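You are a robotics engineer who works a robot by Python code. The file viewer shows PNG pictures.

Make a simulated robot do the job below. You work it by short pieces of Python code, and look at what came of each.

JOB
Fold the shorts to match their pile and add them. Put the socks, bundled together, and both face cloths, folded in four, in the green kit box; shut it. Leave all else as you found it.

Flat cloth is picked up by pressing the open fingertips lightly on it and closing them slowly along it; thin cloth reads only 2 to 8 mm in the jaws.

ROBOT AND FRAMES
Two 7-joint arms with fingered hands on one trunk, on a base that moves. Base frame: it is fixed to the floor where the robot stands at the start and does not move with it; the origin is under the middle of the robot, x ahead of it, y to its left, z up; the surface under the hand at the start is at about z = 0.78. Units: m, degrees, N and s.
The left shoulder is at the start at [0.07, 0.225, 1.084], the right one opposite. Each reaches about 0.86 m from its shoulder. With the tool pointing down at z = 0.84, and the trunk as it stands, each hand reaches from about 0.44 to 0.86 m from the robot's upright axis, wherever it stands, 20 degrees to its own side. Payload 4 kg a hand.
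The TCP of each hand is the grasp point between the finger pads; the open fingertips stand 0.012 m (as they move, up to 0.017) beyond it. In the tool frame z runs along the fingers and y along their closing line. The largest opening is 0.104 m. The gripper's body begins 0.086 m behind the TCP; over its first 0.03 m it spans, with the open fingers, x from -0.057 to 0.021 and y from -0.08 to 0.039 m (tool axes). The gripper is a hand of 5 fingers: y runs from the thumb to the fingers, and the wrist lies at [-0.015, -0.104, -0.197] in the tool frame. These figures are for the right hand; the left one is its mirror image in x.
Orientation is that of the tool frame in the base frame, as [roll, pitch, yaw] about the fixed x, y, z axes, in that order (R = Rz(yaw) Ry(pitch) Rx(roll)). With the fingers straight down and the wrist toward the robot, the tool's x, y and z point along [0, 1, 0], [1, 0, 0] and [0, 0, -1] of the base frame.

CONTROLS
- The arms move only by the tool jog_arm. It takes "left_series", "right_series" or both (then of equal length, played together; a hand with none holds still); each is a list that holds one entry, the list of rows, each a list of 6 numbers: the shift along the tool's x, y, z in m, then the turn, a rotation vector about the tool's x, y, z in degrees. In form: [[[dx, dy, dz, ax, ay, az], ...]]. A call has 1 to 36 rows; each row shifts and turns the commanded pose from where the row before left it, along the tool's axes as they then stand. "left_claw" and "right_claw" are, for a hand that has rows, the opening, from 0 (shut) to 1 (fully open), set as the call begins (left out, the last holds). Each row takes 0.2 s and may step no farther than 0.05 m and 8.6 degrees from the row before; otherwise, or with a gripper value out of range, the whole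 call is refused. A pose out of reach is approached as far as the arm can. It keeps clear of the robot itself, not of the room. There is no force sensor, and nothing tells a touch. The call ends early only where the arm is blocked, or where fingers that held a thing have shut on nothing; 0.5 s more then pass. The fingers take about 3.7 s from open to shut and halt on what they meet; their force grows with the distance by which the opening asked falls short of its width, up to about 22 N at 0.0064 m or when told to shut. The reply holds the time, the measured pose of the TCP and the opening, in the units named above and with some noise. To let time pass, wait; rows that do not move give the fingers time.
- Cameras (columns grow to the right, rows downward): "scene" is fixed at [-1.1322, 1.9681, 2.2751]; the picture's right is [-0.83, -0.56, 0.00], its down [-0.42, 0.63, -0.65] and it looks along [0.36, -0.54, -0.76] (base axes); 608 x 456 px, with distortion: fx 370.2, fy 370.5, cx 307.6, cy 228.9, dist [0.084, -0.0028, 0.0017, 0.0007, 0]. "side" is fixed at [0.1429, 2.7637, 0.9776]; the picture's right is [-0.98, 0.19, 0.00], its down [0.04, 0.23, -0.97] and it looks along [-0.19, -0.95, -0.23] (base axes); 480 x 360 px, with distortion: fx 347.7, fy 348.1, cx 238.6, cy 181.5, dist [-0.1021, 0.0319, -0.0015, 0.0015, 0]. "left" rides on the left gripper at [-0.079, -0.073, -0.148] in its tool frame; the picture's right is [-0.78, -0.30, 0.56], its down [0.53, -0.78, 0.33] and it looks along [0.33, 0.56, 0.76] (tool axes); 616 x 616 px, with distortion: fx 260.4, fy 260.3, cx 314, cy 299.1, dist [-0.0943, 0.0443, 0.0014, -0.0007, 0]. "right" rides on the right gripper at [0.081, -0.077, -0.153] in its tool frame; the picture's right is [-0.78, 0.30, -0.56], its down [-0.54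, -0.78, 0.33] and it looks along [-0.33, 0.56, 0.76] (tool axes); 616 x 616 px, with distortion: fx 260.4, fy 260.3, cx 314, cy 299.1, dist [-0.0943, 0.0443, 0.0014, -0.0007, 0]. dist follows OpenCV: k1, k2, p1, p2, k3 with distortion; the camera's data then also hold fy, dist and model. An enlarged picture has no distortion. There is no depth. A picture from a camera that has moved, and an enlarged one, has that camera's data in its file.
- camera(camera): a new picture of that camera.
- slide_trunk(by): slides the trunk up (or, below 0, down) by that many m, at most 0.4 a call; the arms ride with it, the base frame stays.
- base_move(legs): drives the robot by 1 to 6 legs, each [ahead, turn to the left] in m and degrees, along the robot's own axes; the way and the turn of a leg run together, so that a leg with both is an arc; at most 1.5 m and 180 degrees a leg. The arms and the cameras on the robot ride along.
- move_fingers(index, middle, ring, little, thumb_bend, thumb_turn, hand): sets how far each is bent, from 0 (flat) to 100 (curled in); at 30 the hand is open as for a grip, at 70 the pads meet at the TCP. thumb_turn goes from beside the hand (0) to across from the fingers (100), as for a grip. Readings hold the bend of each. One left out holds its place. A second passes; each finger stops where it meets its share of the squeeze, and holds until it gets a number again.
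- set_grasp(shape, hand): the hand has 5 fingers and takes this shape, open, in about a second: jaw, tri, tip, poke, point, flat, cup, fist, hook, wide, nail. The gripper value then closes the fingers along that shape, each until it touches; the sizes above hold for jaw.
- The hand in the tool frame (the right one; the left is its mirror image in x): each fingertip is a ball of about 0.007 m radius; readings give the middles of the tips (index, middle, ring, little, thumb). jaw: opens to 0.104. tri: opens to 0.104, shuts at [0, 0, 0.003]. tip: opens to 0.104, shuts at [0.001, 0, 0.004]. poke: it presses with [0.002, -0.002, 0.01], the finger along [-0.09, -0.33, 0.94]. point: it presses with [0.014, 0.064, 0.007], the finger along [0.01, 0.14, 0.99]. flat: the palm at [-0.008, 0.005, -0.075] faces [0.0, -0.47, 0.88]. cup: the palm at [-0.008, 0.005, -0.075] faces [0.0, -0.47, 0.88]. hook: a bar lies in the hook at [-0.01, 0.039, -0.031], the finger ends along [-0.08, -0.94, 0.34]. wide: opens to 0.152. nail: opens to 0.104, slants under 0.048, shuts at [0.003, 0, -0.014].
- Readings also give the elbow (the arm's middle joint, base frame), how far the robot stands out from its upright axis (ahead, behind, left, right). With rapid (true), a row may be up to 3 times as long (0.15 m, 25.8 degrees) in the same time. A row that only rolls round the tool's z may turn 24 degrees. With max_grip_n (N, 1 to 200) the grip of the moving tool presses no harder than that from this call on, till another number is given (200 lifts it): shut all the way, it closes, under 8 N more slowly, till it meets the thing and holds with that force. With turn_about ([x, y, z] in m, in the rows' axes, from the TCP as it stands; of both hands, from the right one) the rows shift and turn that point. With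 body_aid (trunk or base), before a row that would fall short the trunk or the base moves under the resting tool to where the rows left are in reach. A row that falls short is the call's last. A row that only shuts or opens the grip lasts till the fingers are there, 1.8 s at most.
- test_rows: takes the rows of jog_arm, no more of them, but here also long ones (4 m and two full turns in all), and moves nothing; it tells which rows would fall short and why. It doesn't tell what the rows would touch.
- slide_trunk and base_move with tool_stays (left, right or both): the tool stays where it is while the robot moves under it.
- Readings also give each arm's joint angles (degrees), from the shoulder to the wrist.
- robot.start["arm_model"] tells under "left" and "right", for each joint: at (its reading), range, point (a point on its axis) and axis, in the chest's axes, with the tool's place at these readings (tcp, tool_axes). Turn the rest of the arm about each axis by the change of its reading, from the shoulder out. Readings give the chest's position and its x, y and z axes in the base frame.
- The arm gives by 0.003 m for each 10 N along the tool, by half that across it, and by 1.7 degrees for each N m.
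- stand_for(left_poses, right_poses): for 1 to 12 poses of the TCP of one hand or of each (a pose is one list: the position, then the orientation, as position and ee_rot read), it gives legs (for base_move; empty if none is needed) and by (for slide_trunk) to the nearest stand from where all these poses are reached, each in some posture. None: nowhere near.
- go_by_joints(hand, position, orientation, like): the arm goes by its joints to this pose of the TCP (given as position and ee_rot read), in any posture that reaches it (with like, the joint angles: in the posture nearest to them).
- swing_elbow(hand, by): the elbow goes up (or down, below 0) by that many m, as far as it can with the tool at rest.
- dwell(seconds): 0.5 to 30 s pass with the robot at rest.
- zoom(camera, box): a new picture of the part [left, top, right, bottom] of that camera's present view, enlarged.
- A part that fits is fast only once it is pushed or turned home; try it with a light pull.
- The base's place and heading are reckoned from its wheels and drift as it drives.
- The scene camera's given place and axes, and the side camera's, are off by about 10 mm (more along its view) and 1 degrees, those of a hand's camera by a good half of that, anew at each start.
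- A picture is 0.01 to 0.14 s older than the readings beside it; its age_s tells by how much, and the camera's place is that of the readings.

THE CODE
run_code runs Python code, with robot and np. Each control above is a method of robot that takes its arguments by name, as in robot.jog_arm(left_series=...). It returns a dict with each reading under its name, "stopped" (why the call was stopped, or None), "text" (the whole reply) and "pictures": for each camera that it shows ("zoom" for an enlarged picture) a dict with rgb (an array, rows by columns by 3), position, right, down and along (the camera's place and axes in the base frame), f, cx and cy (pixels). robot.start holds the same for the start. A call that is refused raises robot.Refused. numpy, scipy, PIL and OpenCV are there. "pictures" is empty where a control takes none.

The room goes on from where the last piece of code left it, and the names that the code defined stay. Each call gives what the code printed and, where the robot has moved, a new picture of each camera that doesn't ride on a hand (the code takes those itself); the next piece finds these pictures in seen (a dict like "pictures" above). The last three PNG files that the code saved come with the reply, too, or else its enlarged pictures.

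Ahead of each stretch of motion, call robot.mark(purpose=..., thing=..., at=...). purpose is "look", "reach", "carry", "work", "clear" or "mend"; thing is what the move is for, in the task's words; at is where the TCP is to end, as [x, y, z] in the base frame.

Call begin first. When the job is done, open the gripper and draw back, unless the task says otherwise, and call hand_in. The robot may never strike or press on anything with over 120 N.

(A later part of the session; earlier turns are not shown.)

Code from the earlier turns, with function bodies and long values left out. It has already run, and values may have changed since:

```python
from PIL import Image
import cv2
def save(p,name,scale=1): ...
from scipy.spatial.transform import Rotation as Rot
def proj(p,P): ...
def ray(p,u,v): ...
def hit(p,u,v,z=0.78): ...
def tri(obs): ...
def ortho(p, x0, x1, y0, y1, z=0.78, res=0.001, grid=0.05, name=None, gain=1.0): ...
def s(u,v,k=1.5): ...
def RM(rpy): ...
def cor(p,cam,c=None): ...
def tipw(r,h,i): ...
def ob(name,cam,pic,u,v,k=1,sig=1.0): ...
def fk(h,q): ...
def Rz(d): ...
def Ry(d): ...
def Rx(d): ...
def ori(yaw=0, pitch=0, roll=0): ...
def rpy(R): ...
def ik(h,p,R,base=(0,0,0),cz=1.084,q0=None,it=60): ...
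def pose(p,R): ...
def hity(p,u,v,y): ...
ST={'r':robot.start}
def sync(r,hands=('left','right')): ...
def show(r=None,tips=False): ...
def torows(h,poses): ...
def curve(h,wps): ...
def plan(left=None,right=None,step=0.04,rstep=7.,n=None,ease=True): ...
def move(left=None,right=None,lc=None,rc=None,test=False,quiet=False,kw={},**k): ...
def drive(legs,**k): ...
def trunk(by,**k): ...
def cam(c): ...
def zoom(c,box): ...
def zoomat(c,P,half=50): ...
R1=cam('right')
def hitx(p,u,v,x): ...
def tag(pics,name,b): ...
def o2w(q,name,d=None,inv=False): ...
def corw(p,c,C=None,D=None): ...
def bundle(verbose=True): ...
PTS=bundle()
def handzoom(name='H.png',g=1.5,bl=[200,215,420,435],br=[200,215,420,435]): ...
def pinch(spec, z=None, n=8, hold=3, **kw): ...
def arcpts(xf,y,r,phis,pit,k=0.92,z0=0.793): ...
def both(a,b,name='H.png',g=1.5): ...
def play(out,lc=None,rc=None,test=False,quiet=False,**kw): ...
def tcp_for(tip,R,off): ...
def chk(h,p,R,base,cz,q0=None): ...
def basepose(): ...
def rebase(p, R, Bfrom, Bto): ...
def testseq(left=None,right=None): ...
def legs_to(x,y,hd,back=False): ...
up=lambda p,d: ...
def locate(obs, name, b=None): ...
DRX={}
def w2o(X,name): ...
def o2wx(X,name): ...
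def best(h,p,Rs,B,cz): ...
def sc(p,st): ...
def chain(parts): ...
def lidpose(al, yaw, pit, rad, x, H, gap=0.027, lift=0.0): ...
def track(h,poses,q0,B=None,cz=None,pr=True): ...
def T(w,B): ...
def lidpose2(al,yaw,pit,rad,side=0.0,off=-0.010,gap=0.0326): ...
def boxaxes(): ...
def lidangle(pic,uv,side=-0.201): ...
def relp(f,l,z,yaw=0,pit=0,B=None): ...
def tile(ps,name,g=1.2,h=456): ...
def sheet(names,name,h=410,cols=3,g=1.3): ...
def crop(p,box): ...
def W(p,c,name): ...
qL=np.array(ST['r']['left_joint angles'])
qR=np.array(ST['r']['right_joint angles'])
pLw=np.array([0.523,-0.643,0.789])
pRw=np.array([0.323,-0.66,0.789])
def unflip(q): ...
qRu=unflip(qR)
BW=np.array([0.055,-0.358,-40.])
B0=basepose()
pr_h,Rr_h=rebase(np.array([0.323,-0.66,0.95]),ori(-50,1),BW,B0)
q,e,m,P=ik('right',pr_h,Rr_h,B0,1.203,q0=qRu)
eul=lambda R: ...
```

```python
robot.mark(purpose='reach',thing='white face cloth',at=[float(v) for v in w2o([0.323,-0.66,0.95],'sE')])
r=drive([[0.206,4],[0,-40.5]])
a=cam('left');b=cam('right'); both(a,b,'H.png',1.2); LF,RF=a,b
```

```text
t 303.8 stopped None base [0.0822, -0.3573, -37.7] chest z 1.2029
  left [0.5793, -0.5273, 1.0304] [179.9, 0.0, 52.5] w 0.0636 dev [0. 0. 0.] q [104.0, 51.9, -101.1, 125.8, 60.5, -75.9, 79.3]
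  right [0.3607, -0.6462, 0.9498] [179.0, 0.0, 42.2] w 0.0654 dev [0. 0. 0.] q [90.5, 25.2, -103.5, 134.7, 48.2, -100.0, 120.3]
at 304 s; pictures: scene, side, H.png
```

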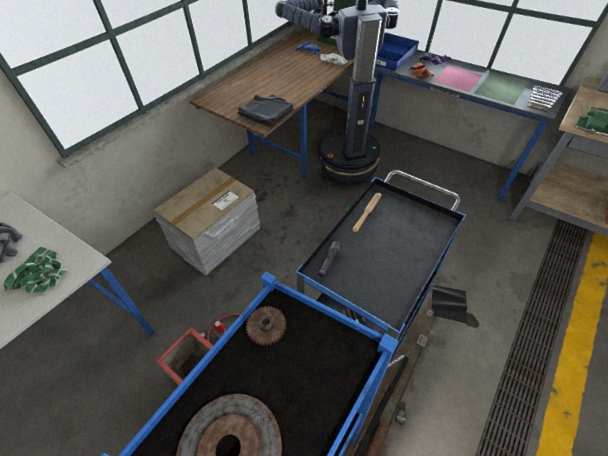

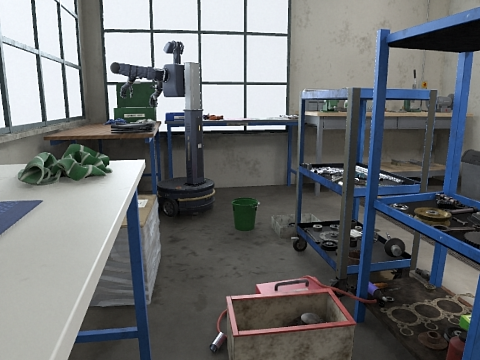

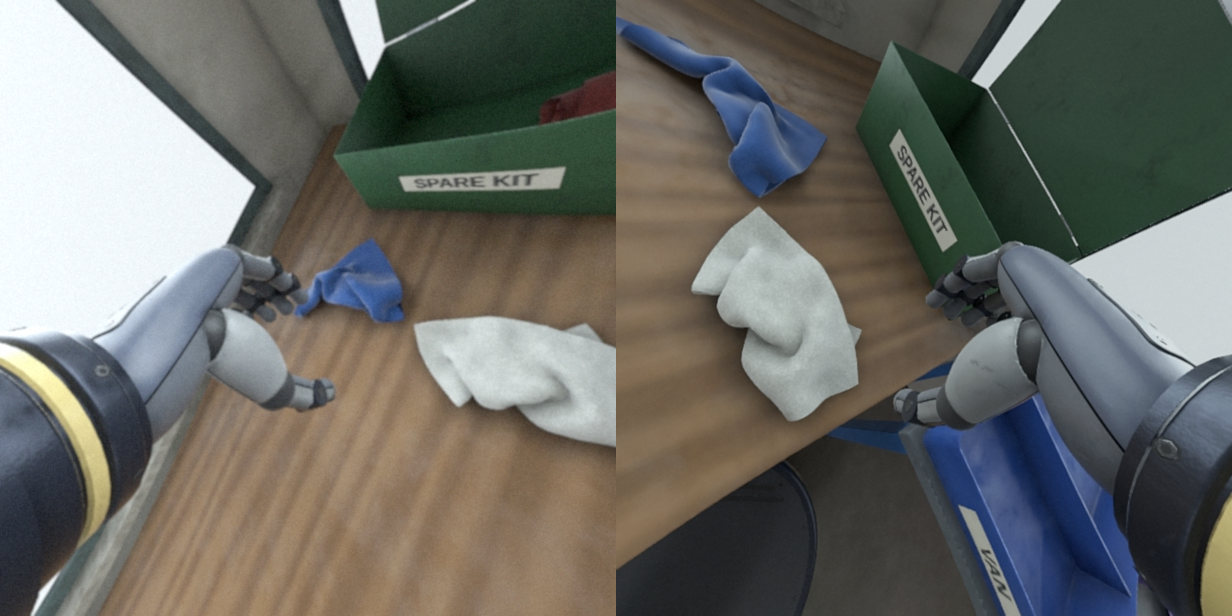

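```python
d=locate([('left',LF,334,155,PTS['boxTFL']),('left',LF,370,207,PTS['boxBFL']),('left',LF,404,191,PTS['labBL']),('left',LF,563,188,PTS['labBR']),('right',RF,276,41,PTS['boxTFL']),('right',RF,240,128,PTS['boxBFL']),('right',RF,273,144,PTS['labBL']),('right',RF,327,251,PTS['labBR']),('right',RF,462,248,PTS['boxTBR'])],'sF')
b_=basepose(); print('base world',o2wx([b_[0],b_[1],0],'sF'),b_[2]+np.degrees(d[2]))
ZF1=zoom('right',[50,195,290,435]); ZF2=zoom('left',[396,270,616,490]); ZF3=zoom('left',[280,215,420,355]); ZF4=zoom('right',[0,0,220,220])
tile([ZF1,ZF2],'Z.png',1.0,h=616); tile([ZF3,ZF4],'Z2.png',1.3,h=616)
ZF5=zoomat('scene',[0.72,-0.63,0.8],22); save(ZF5,'Z3.png',1.3)
```

```text
drift [-0.0215  0.0155] -3.81596410638104 res [-0.8 -0.4 -0.7  0.9  1.6 -0.2 -2.1 -0.6 -0.8 -2.5  0.1 -0.2  0.5  2.   0.6  0.9  5.4  7.4]
base world [ 0.0603 -0.3399  0.    ] -41.572853742492754
at 304 s; pictures: Z.png, Z2.png, Z3.png
```

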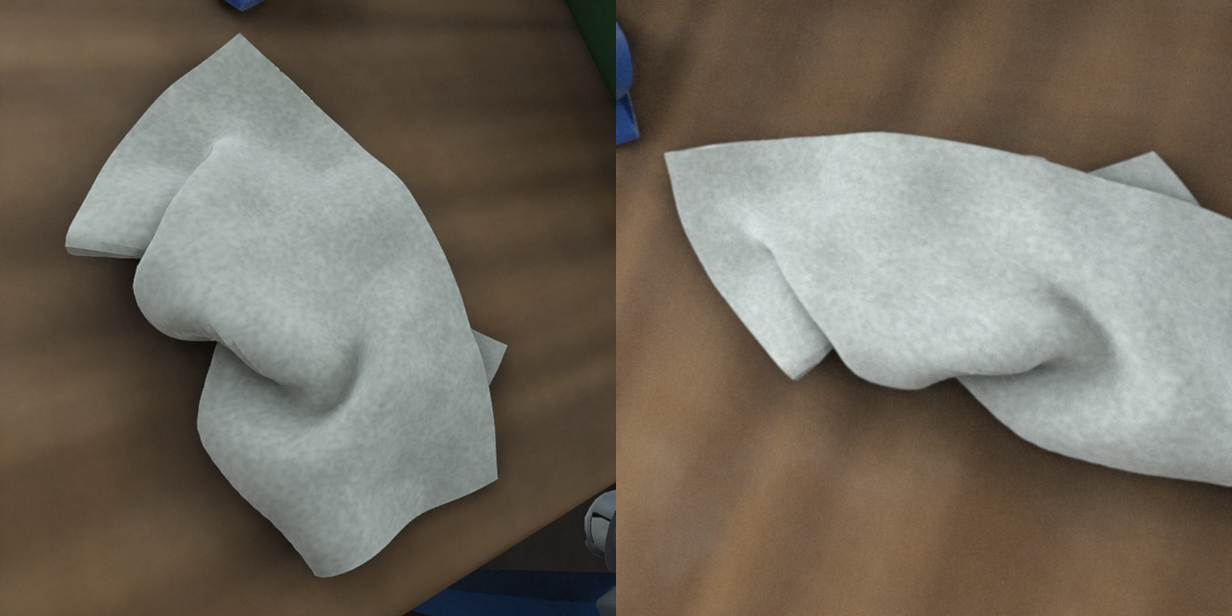

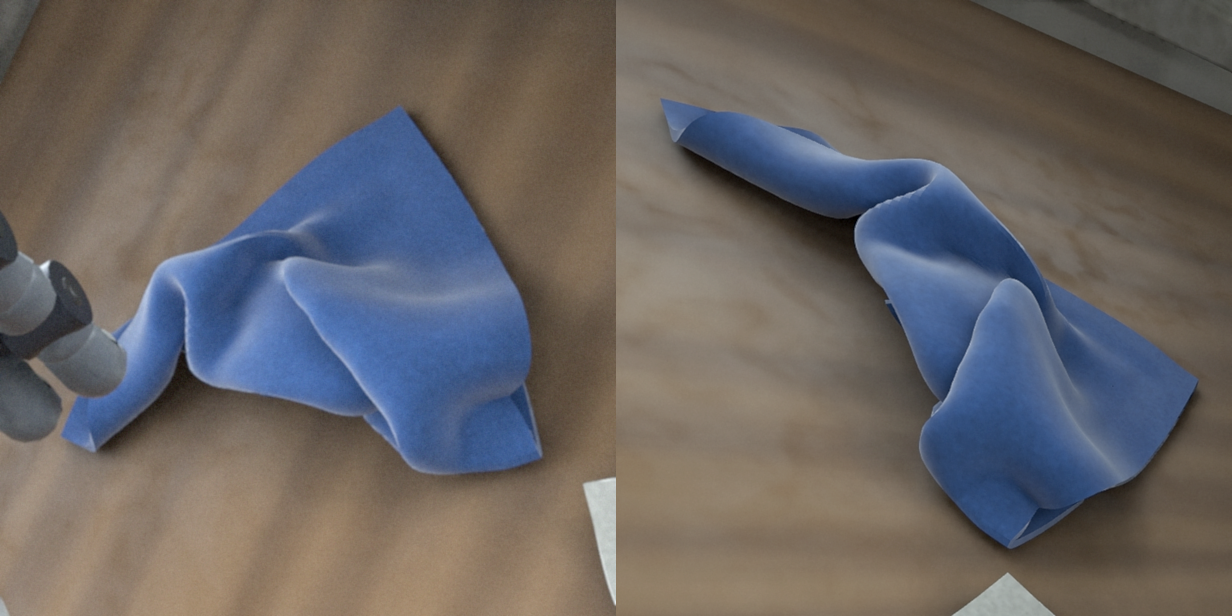

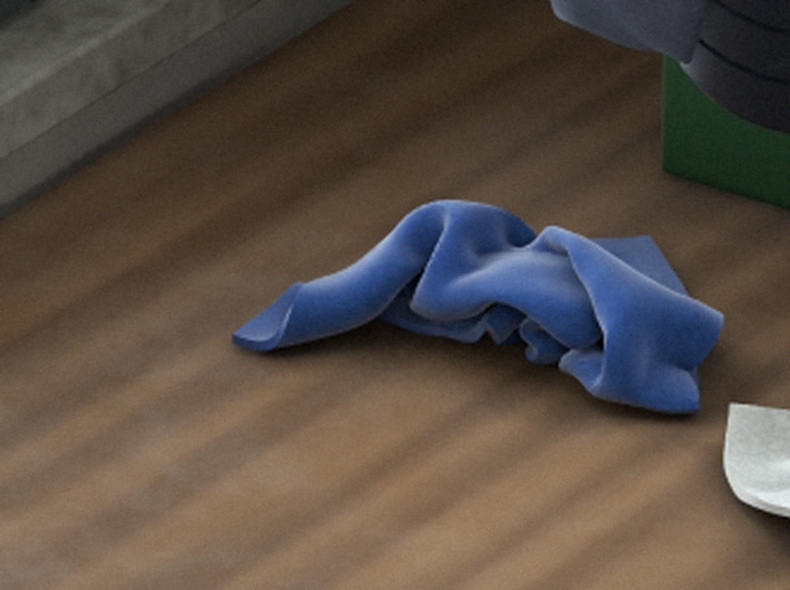

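```python
print(ZF1['along'],RF['along'],ZF1['f'],ZF1['cx'],ZF1['cy'])
c1=cor(ZF1,'right');c2=cor(ZF2,'left');c3=cor(ZF3,'left');c4=cor(ZF4,'right')
print('wh1',tri([(c1,240,33),(c2,664-616,153)]))
print('wh4',tri([(c1,508,346),(c2,1154-616,151)]))
print('wh2',tri([(c1,66,248),(c2,796-616,379)]))
print('wh3',[hit(c1,498,479,z) for z in (0.782,0.786,0.79)], tri([(c1,498,479),(o2w(W(R1,'right','s1'),'sF',DRX['sF'],inv=True),467*220/520,90+(944-520)*210/520)]))
print('bl1',tri([(c3,402,106),(c4,1197-616,381)]))
print('bl2',tri([(c3,63,434),(c4,661-616,98)]))
print('bl3',tri([(c3,541,458),(c4,1010-616,548)]))
i1=ortho(c1,0.32,0.62,-0.76,-0.52,z=0.786,res=0.0004,grid=0.02)
i2=ortho(c2,0.32,0.62,-0.76,-0.52,z=0.786,res=0.0004,grid=0.02)
Image.fromarray(np.hstack([i1,i2])).save('O.png')
```

```text
[ 0.1356 -0.6448 -0.7523] [ 0.1356 -0.6448 -0.7523] 633.6 674.4 269.4
wh1 (array([ 0.5879, -0.6033,  0.795 ]), [0.17590535175590444, 0.12286177080346332])
wh4 (array([ 0.4078, -0.6792,  0.782 ]), [0.4704019944836978, 0.6750391197502706])
wh2 (array([ 0.4897, -0.5249,  0.8021]), [1.0961113007482077, 0.6466866477994279])
wh3 [array([ 0.3471, -0.6507,  0.782 ]), array([ 0.3474, -0.6492,  0.786 ]), array([ 0.3476, -0.6478,  0.79  ])] (array([ 0.3456, -0.671 ,  0.7813]), [39.77186106073291, 13.902198842284118])
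bl1 (array([ 0.7321, -0.736 ,  0.7835]), [0.9604027075463991, 0.753052790905126])
bl2 (array([ 0.8215, -0.5376,  0.7905]), [1.3609909260662996, 2.4232465526716287])
bl3 (array([ 0.6087, -0.6089,  0.7844]), [2.0301421858964916, 1.9678741029582798])
at 304 s; pictures: O.png
```

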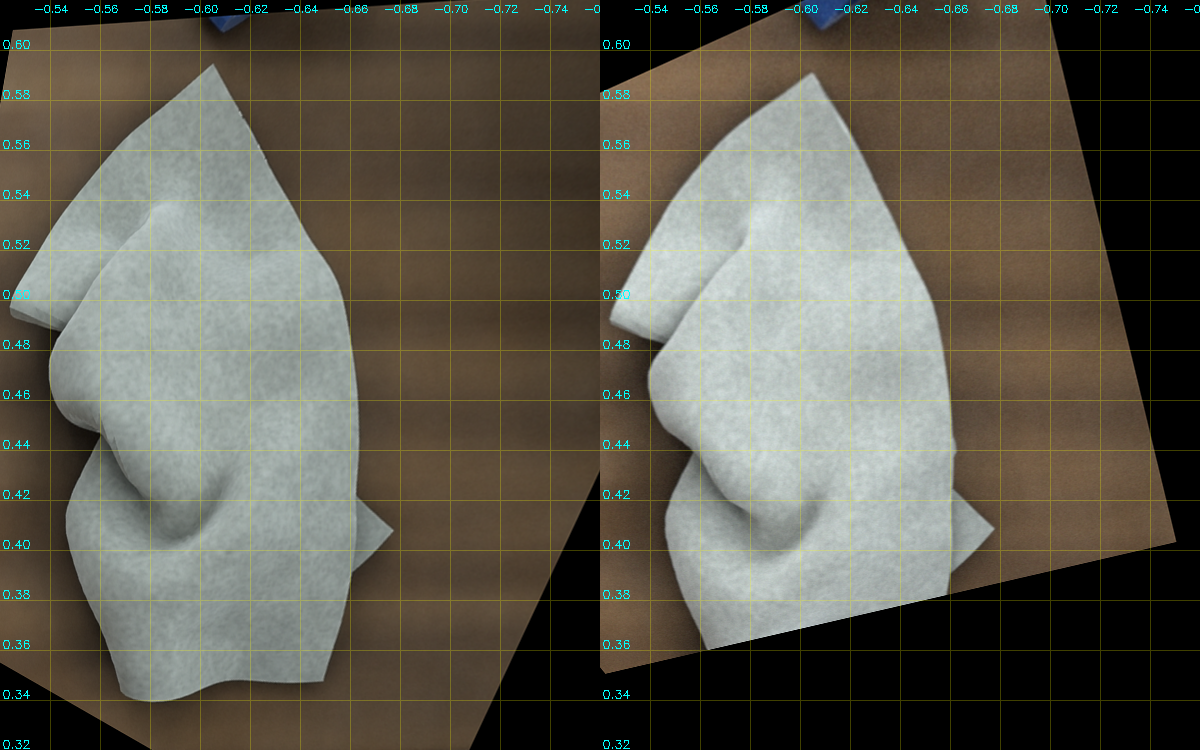

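```python
PL=np.array([0.555,-0.600,0.789]); RLw=ori(-90,0.5)
PR=np.array([0.347,-0.650,0.789])+0.017*np.array([np.cos(np.radians(37)),np.sin(np.radians(37)),0]); RRw=ori(-53,0.5)
WL=[(up(PL,0.10)+[0.005,0.01,0],ori(-80,0.5)),(up(PL,0.035),RLw)]; WR=[(up(PR,0.09),ori(-51,0.5)),(up(PR,0.035),RRw)]
t=move(left=WL,right=WR,test=True)
if 'every row is in reach' in t:
    robot.mark(purpose='reach',thing='white face cloth',at=[float(v) for v in PR])
    r=move(left=WL,right=WR,lc=0.6,rc=0.55,quiet=True); show(r,tips=True)
    a=cam('left');b=cam('right'); LG,RG=a,b
    handzoom('H.png',1.1,[220,240,460,480],[150,240,390,480])
```

```text
every row is in reach
left fingertips at the last pose, as now bent (base frame): [[0.549, -0.639, 0.82], [0.566, -0.639, 0.82], [0.583, -0.64, 0.824], [0.597, -0.642, 0.836], [0.555, -0.56, 0.821]]
right fingertips at the last pose, as now bent (base frame): [[0.388, -0.668, 0.82], [0.375, -0.679, 0.82], [0.363, -0.688, 0.824], [0.351, -0.699, 0.836], [0.336, -0.608, 0.821]]
t 306.3 stopped None base [0.0822, -0.3573, -37.6] chest z 1.2035
  left [0.555, -0.6001, 0.8242] [179.4, 0.0, 0.0] w 0.0621 dev [ 0.  -0.1  0.2] q [84.1, 40.3, -115.4, 100.0, 64.1, -26.0, 22.7]
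     [46.0, 46.0, 46.0, 46.0, 46.0, 99.0] [[-0.0056, 0.0386, 0.0038], [0.0116, 0.0378, 0.0039], [0.0275, 0.0389, 0.0003], [0.042, 0.0407, -0.012], [-0.0002, -0.0403, 0.0032]]
  right [0.3598, -0.6398, 0.8243] [179.7, 0.2, 37.1] w 0.0579 dev [-0.8 -0.   0.3] q [76.6, 20.0, -116.0, 123.4, 32.0, -96.1, 128.8]
     [48.0, 48.0, 48.0, 48.0, 47.0, 100.0] [[0.0057, 0.0359, 0.0041], [-0.0114, 0.037, 0.0037], [-0.0265, 0.0373, -0.0002], [-0.0422, 0.0387, -0.0119], [-0.0005, -0.0359, 0.0036]]
at 306 s; pictures: scene, side, H.png
```

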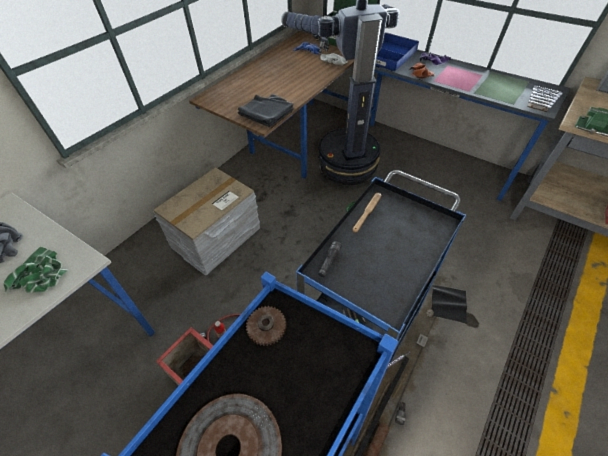

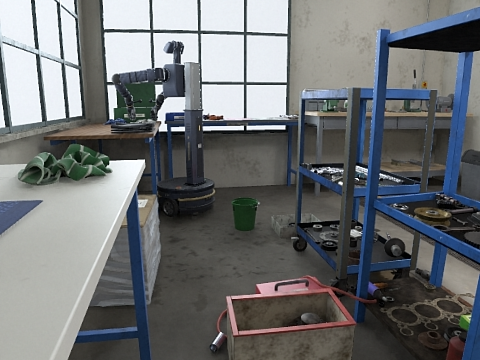

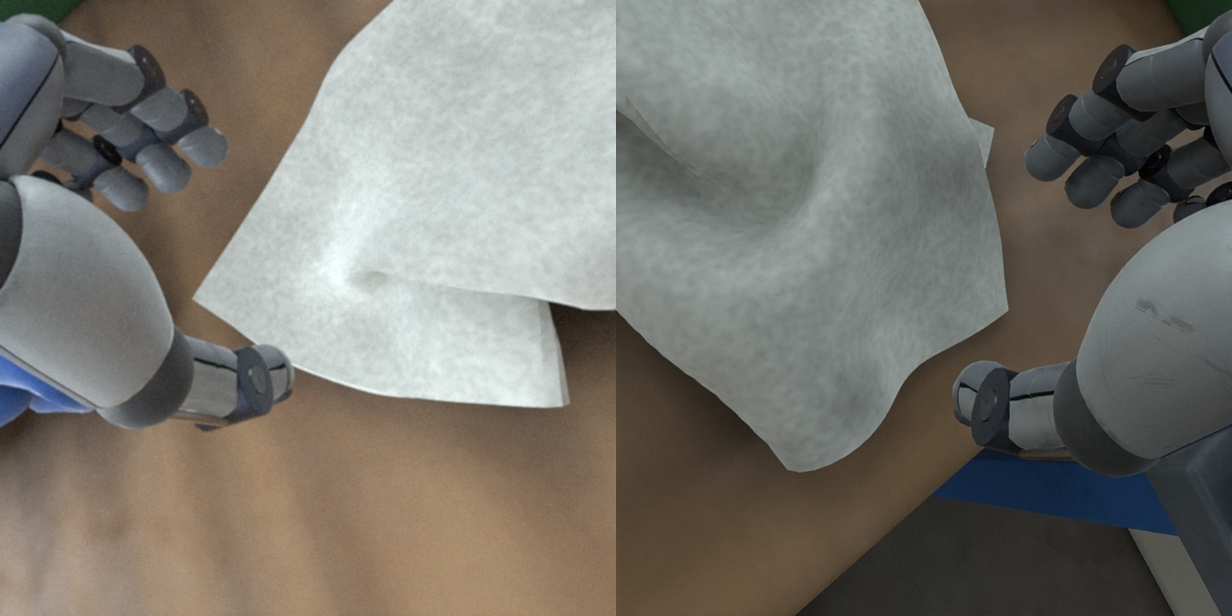

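```python
zr=cor(zoom('right',[150,240,390,480]),'right'); zl=cor(zoom('left',[220,240,460,480]),'left')
print('wh3',tri([(c1,498,479),(zr,392,310)]))
print('wh4',tri([(c1,508,346),(zr,378,128),(c2,1154-616,151)]))
print('fold',tri([(c1,317,575),(zr,173,469)]))
print('wave',tri([(c1,415,518),(zr,295,372)]))
print('wh1',tri([(c1,240,33),(zl,192,298),(c2,48,153)]))
print('edge cross',tri([(c1,489,386),(zr,371,167)]))
def marks(p,P,col=(255,0,0),rad=0.007):
    im=np.ascontiguousarray(np.asarray(p['rgb']).astype('uint8')).copy()
    for X in P:
        X=np.asarray(X,float); u,v=proj(p,X); dd=(X-p['position'])@p['along']
        if np.isfinite(u): cv2.circle(im,(int(u),int(v)),max(2,int(p['f']*rad/dd)),col,1)
    return im
tipsat=lambda h,p,R:[p+R@np.array(t) for t in ST['r'][h+'_fingertips']]
Image.fromarray(np.hstack([marks(zl,tipsat('left',PL,RLw)+[PL]),marks(zr,tipsat('right',PR,RRw)+[PR])])).save('H.png')
```

```text
wh3 (array([ 0.3475, -0.6494,  0.7858]), [0.2911239270076493, 0.40689124993971526])
wh4 (array([ 0.4077, -0.6782,  0.7852]), [0.8851749455203068, 1.1683087232965825, 2.100433814160318])
fold (array([ 0.3441, -0.5683,  0.7932]), [0.7104690024674165, 1.082657456824701])
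wave (array([ 0.3476, -0.6088,  0.7883]), [0.3095127829280988, 0.4477237668255341])
wh1 (array([ 0.587 , -0.603 ,  0.7974]), [1.5536760291931786, 1.7895198872872495, 0.4118074848289322])
edge cross (array([ 0.3911, -0.6526,  0.8068]), [3.9907903830462756, 5.830019341642278])
at 306 s; pictures: H.png
```

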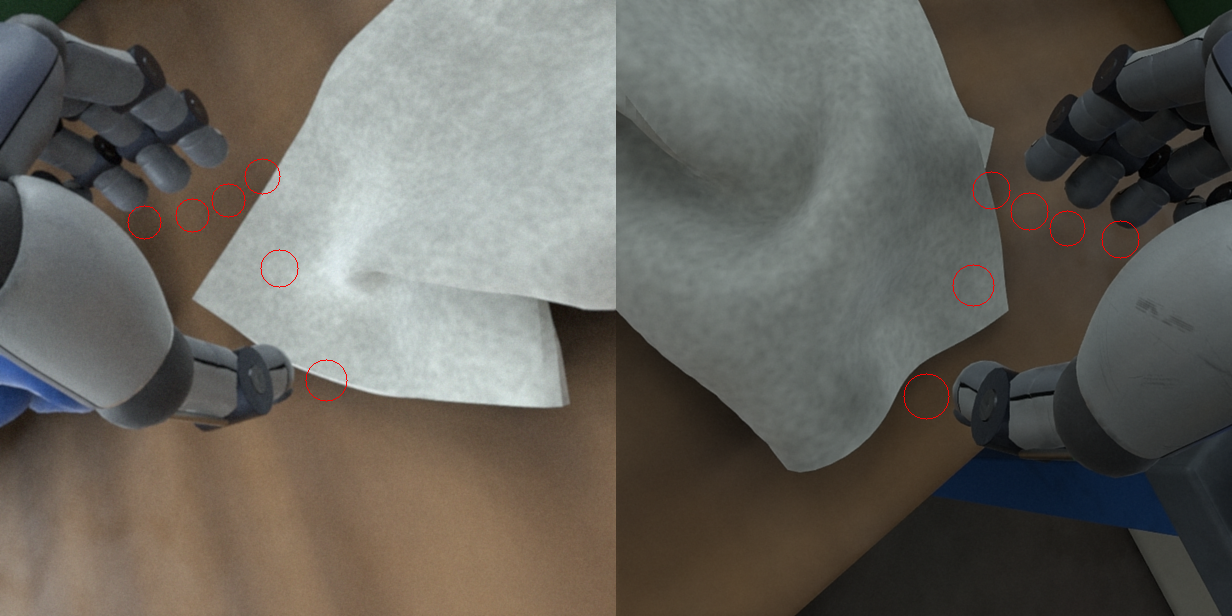

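```python
PL[2]=0.7905; PR[2]=0.791; PR[0]+=0.0008
robot.mark(purpose='reach',thing='white face cloth',at=[float(v) for v in PR])
r=move(left=[(PL.copy(),RLw)],right=[(PR.copy(),RRw)],n=4,quiet=True); show(r)
r=pinch({'left':0,'right':0},n=3,hold=1); show(r,tips=True)
a=cam('left');b=cam('right')
both(a,b,'H0.png',1.1)
handzoom('H.png',1.1,[220,240,460,480],[150,240,390,480])
```

```text
t 307.6 stopped None base [0.0822, -0.3573, -37.6] chest z 1.2026
  left [0.5543, -0.6005, 0.7921] [179.5, -0.1, 0.0] w 0.0621 dev [-0.7 -0.5  1.6] q [79.7, 38.8, -115.0, 96.5, 60.7, -23.9, 23.4]
  right [0.361, -0.6397, 0.7919] [179.6, 0.1, 37.1] w 0.0582 dev [-0.4  0.1  0.9] q [73.6, 19.0, -118.6, 119.3, 28.4, -93.4, 129.6]
t 311.3 stopped None base [0.0822, -0.3573, -37.6] chest z 1.2025
  left [0.5541, -0.6006, 0.7928] [179.4, 0.0, 0.0] w 0.0 dev [-0.9 -0.6  2.3] q [79.8, 38.9, -115.0, 96.6, 60.6, -23.9, 23.5]
     [70.0, 71.0, 72.0, 72.0, 65.0, 100.0] [[-0.0073, 0.0018, 0.0041], [0.0114, 0.0015, 0.0042], [0.0275, -0.0002, -0.0006], [0.0428, 0.0009, -0.0122], [-0.0001, -0.0159, 0.0031]]
  right [0.3608, -0.6395, 0.7922] [179.7, 0.2, 37.1] w 0.0 dev [-0.6  0.3  1.2] q [73.7, 19.0, -118.6, 119.3, 28.6, -93.4, 129.6]
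     [69.0, 72.0, 72.0, 72.0, 70.0, 100.0] [[0.0074, 0.0029, 0.0044], [-0.0092, -0.0013, 0.0026], [-0.0273, 0.0003, 0.0008], [-0.0432, 0.0018, -0.012], [0.0003, -0.0066, 0.0039]]
at 314 s; pictures: scene, side, H0.png, H.png
```

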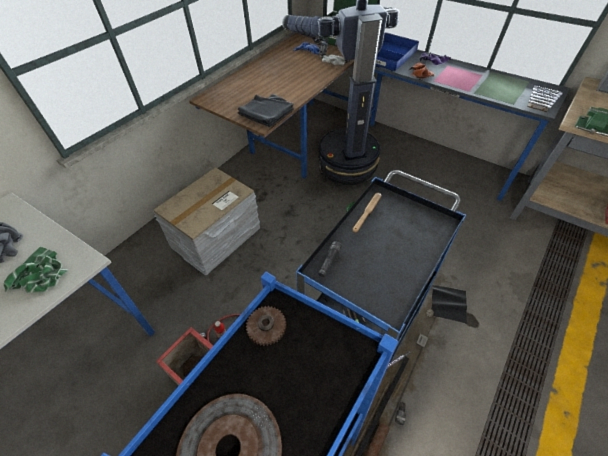

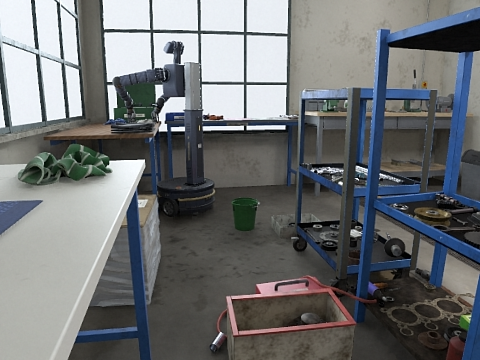

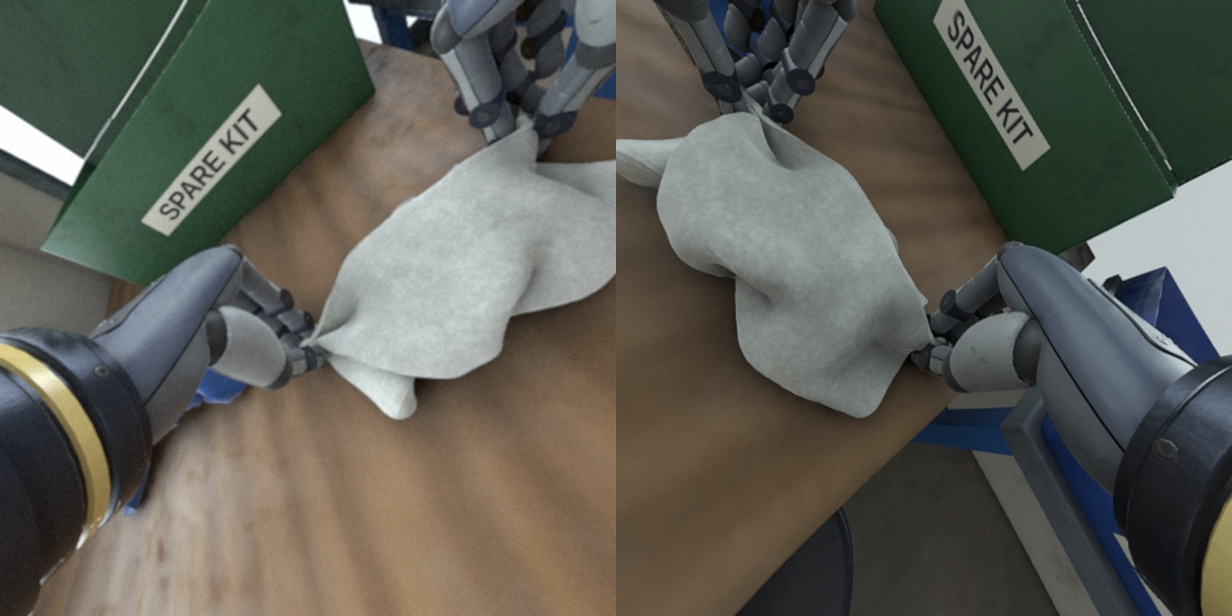

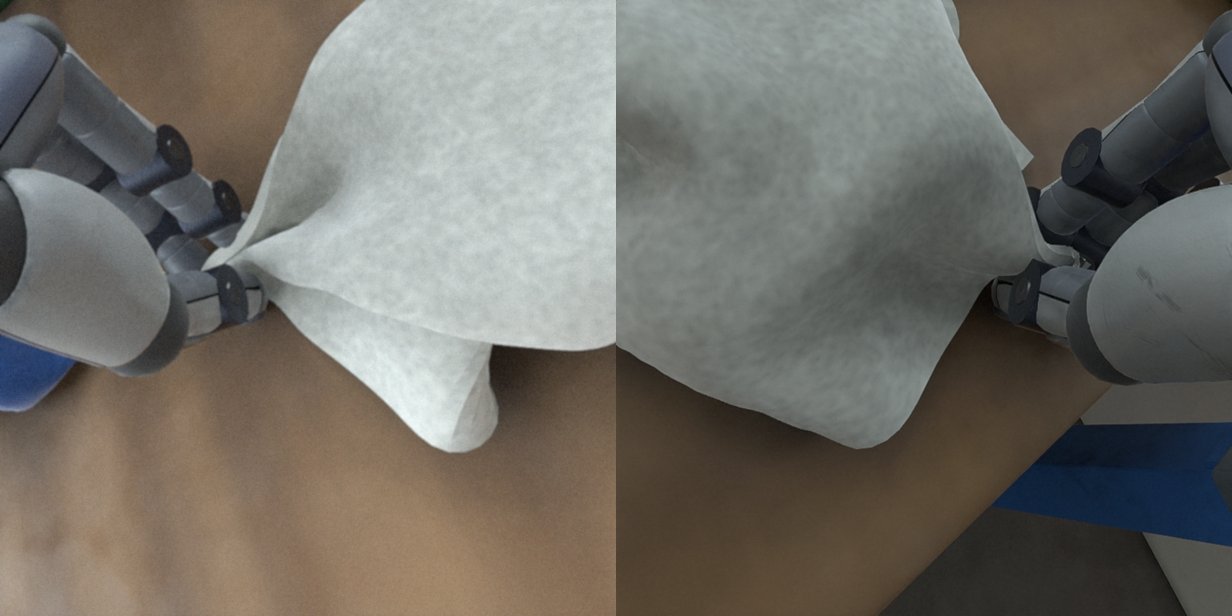

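```python
def pair(c,nrm,sep,yl,yr,pit=0.5,roll=0):
    # both hands on an edge: centre c, forward normal heading nrm, TCP distance sep, yaws relative to nrm
    e=np.array([-np.sin(np.radians(nrm)),np.cos(np.radians(nrm)),0]); c=np.asarray(c,float)
    return (c+e*sep/2,ori(nrm+yl,pit,roll)),(c-e*sep/2,ori(nrm+yr,pit,-roll))
def two(ps): return dict(left=[p[0] for p in ps],right=[p[1] for p in ps])
W1=two([pair((0.459,-0.619,0.86),-77,0.199,-12,25),pair((0.475,-0.615,0.97),-60,0.202,-15,27),pair((0.50,-0.61,1.07),-40,0.203,-20,28)])
t=move(**W1,test=True)
if 'every row is in reach' in t:
    robot.mark(purpose='carry',thing='white face cloth',at=[float(v) for v in W1['right'][-1][0]])
    r=move(**W1,step=0.03,quiet=True); show(r,tips=True)
    r=robot.dwell(seconds=0.5)
    a=cam('left');b=cam('right'); both(a,b,'H.png',1.1)
    z1=zoomat('scene',[0.46,-0.64,0.95],35); z2=zoomat('side',[0.46,-0.64,0.95],35); tile([z1,z2],'Z.png')
```

```text
every row is in reach
left fingertips at the last pose, as now bent (base frame): [[0.56, -0.537, 1.066], [0.577, -0.526, 1.066], [0.59, -0.518, 1.07], [0.602, -0.512, 1.082], [0.557, -0.518, 1.066]]
right fingertips at the last pose, as now bent (base frame): [[0.439, -0.682, 1.066], [0.431, -0.698, 1.067], [0.429, -0.715, 1.069], [0.427, -0.731, 1.082], [0.428, -0.687, 1.066]]
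t 321.2 stopped None base [0.0822, -0.3573, -37.6] chest z 1.2032
  left [0.5651, -0.5321, 1.0698] [179.6, 0.1, 29.9] w 0.0 dev [-0.1  0.1 -0.2] q [112.1, 56.0, -103.0, 124.3, 74.5, -62.2, 52.1]
     [70.0, 71.0, 72.0, 72.0, 66.0, 100.0] [[-0.0073, 0.0018, 0.0041], [0.0127, 0.0012, 0.0033], [0.0275, -0.0002, -0.0006], [0.0428, 0.0009, -0.0122], [0.0023, -0.015, 0.0037]]
  right [0.4346, -0.6879, 1.0701] [179.5, 0.0, 78.1] w 0.0 dev [-0.2 -0.1  0.1] q [106.6, 37.7, -96.2, 121.1, 70.0, -67.6, 64.1]
     [69.0, 72.0, 72.0, 72.0, 70.0, 100.0] [[0.0074, 0.0029, 0.0044], [-0.0093, -0.002, 0.0029], [-0.0273, 0.0003, 0.0008], [-0.0432, 0.0018, -0.012], [-0.0002, -0.0066, 0.0029]]
at 325 s; pictures: scene, side, H.png, Z.png
```

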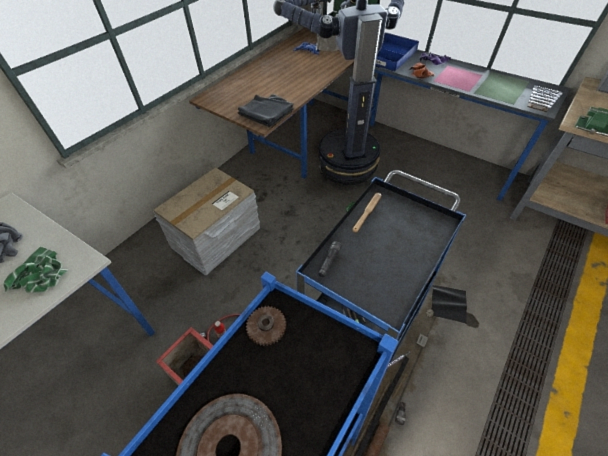

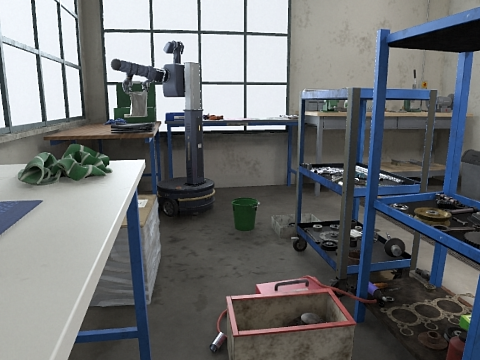

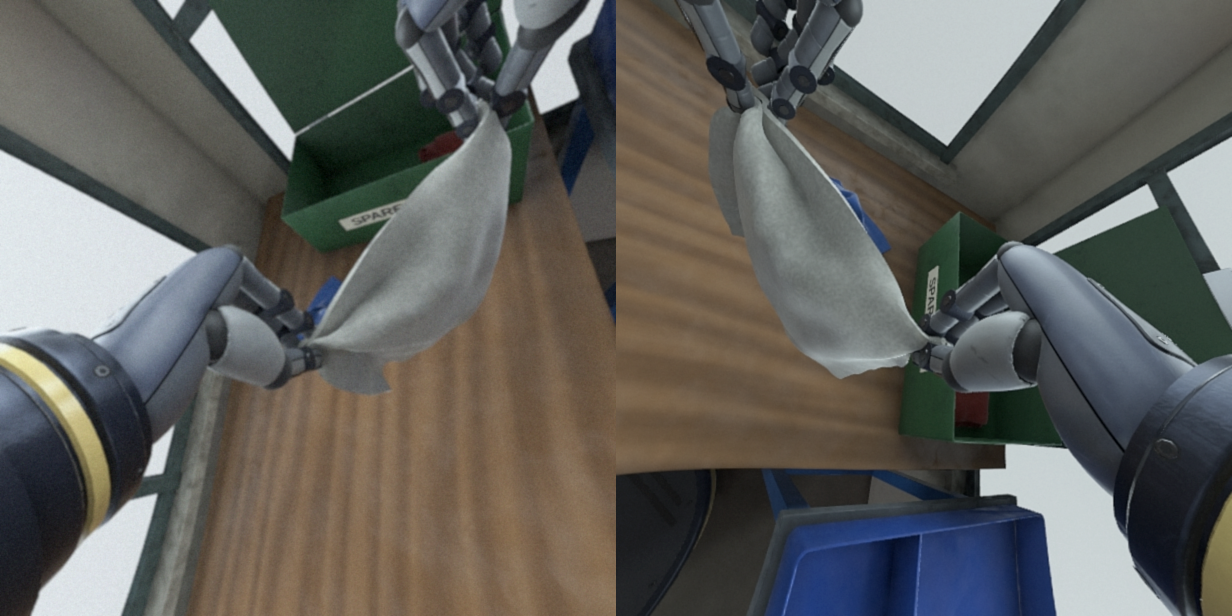

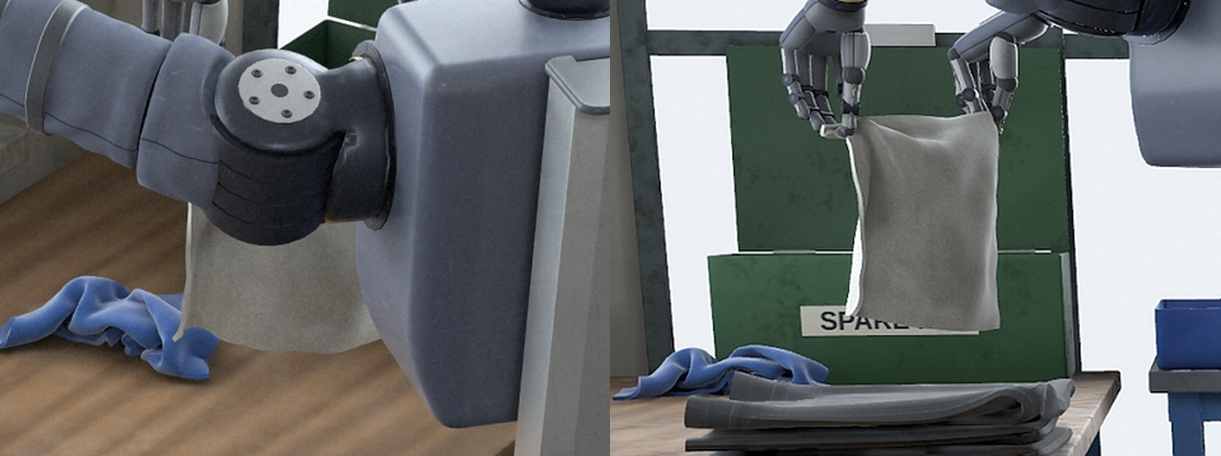

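```python
robot.mark(purpose='carry',thing='white face cloth',at=[0.57,-0.37,1.07])
r=drive([[0,41.5]])
B=basepose(); print(B)
def rp(f,l,z): return Rz(B[2])@np.array([f,l,0])+[B[0],B[1],z]
N=B[2]
W2=two([pair(rp(0.60,0.04,1.06),N,0.204,-20,24),pair(rp(0.64,0.03,1.03),N,0.204,-20,22),pair(rp(0.61,0.03,0.995),N,0.204,-20,22),pair(rp(0.53,0.03,0.935),N,0.204,-20,22),pair(rp(0.44,0.03,0.89),N,0.204,-20,22)])
t=move(**W2,test=True)
if 'every row is in reach' in t:
    robot.mark(purpose='work',thing='white face cloth',at=[float(v) for v in W2['right'][-1][0]])
    r=move(**W2,step=0.025,quiet=True); show(r,tips=True)
    a=cam('left');b=cam('right'); both(a,b,'H.png',1.1)
    z1=zoomat('scene',[0.6,-0.32,0.85],35); z2=zoomat('side',[0.6,-0.32,0.85],35); tile([z1,z2],'Z.png')
```

```text
t 328.5 stopped None base [0.0809, -0.3544, 2.8] chest z 1.2032
  left [0.5634, -0.1752, 1.07] [179.7, 0.0, 70.8] w 0.0 dev [0. 0. 0.] q [112.0, 55.8, -102.9, 124.4, 74.4, -62.6, 52.6]
  right [0.5655, -0.3783, 1.0696] [179.5, 0.0, 118.6] w 0.0 dev [0. 0. 0.] q [106.5, 37.7, -96.1, 121.1, 69.9, -67.7, 64.2]
[ 0.0813 -0.3552  2.8086]
every row is in reach
left fingertips at the last pose, as now bent (base frame): [[0.514, -0.209, 0.886], [0.519, -0.189, 0.885], [0.523, -0.175, 0.89], [0.528, -0.162, 0.902], [0.501, -0.194, 0.887]]
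right fingertips at the last pose, as now bent (base frame): [[0.525, -0.398, 0.886], [0.527, -0.416, 0.887], [0.536, -0.431, 0.889], [0.544, -0.444, 0.902], [0.52, -0.408, 0.887]]
t 333.2 stopped None base [0.0809, -0.3544, 2.8] chest z 1.2032
  left [0.5144, -0.2023, 0.8902] [179.3, -0.1, 72.6] w 0.0 dev [ 0.1 -0.5  0.2] q [87.0, 51.6, -112.6, 131.2, 32.7, -59.8, 78.7]
     [70.0, 71.0, 72.0, 72.0, 66.0, 100.0] [[-0.0073, 0.0018, 0.0041], [0.0127, 0.0011, 0.0058], [0.0275, -0.0002, -0.0006], [0.0428, 0.0009, -0.0122], [0.0028, -0.0143, 0.0028]]
  right [0.5243, -0.4062, 0.8899] [179.5, -0.1, 114.8] w 0.0 dev [ 0.  -0.6 -0.1] q [83.6, 40.6, -108.0, 128.1, 33.7, -65.7, 81.6]
     [69.0, 72.0, 72.0, 72.0, 70.0, 100.0] [[0.0068, 0.0042, 0.0038], [-0.0093, -0.002, 0.0029], [-0.0273, 0.0003, 0.0008], [-0.0432, 0.0018, -0.012], [0.0003, -0.0049, 0.0027]]
at 333 s; pictures: scene, side, H.png, Z.png
```

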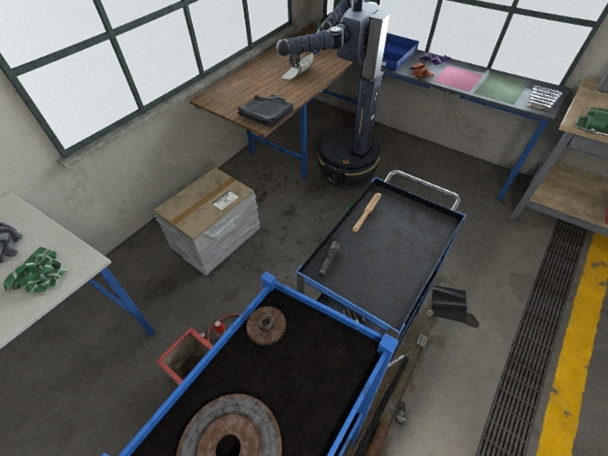

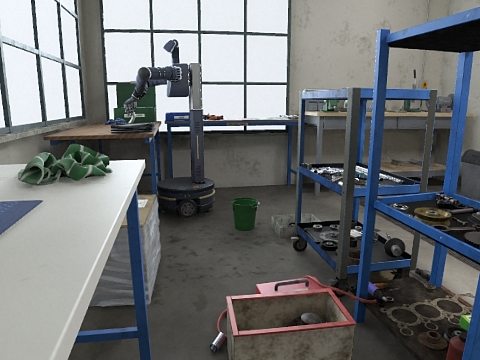

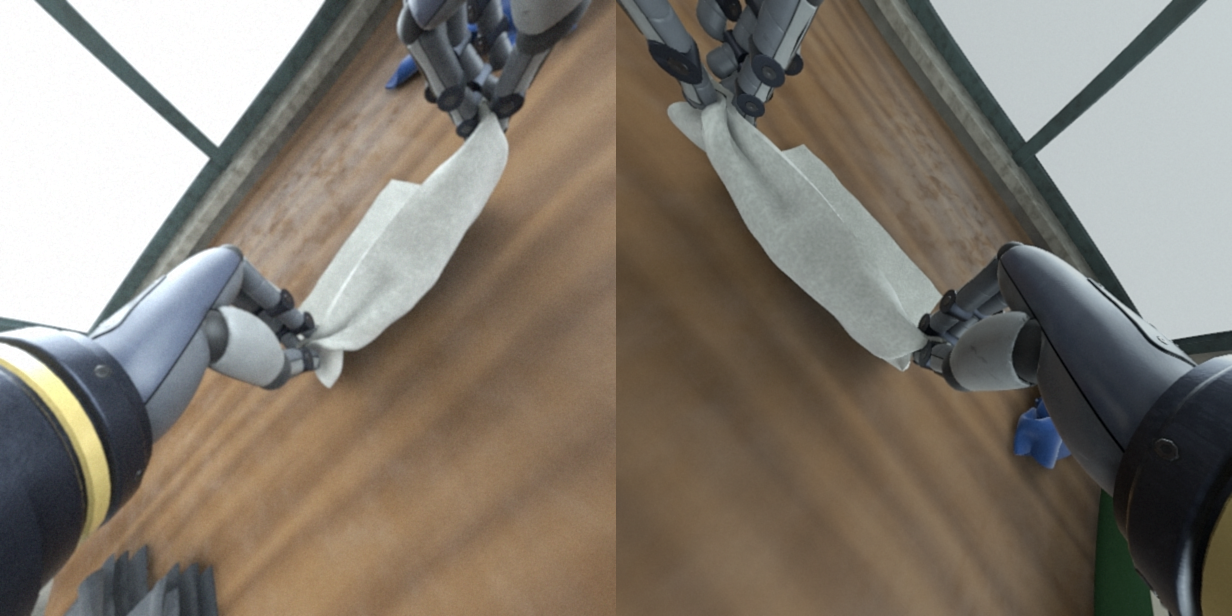

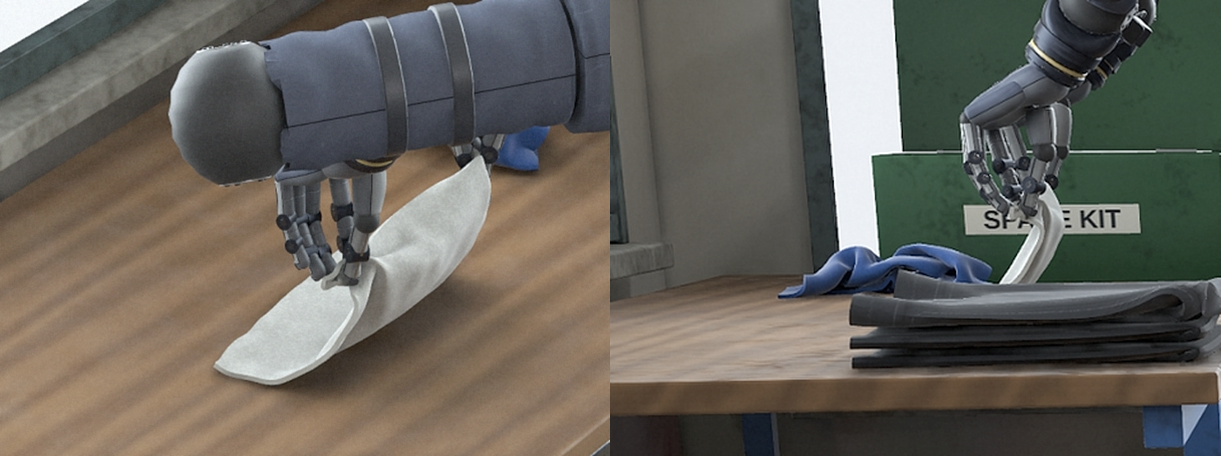

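```python
A=cor(a,'left');Bq=cor(b,'right')
FR=hit(A,391,180,0.784); FL=hit(Bq,189,144,0.784); print(FL,FR,np.linalg.norm(FL-FR),hit(A,305,305,0.784),hit(Bq,322,292,0.784))
i1=ortho(A,0.45,0.78,-0.50,-0.12,z=0.784,res=0.0006,grid=0.05); i2=ortho(Bq,0.45,0.78,-0.50,-0.12,z=0.784,res=0.0006,grid=0.05)
Image.fromarray(np.hstack([i1,i2])).save('O.png')
zl=zoom('left',[260,250,420,410]); zr=zoom('right',[30,50,210,230]); zl2=zoom('left',[380,60,540,220]); zr2=zoom('right',[210,260,370,420]); tile([zl,zr,zl2,zr2],'Z.png',1.1,h=500)
```

```text
[ 0.626 -0.143  0.784] [ 0.6633 -0.3956  0.784 ] 0.2554171477797464 [ 0.6293 -0.1914  0.784 ] [ 0.6609 -0.3907  0.784 ]
at 333 s; pictures: O.png, Z.png
```

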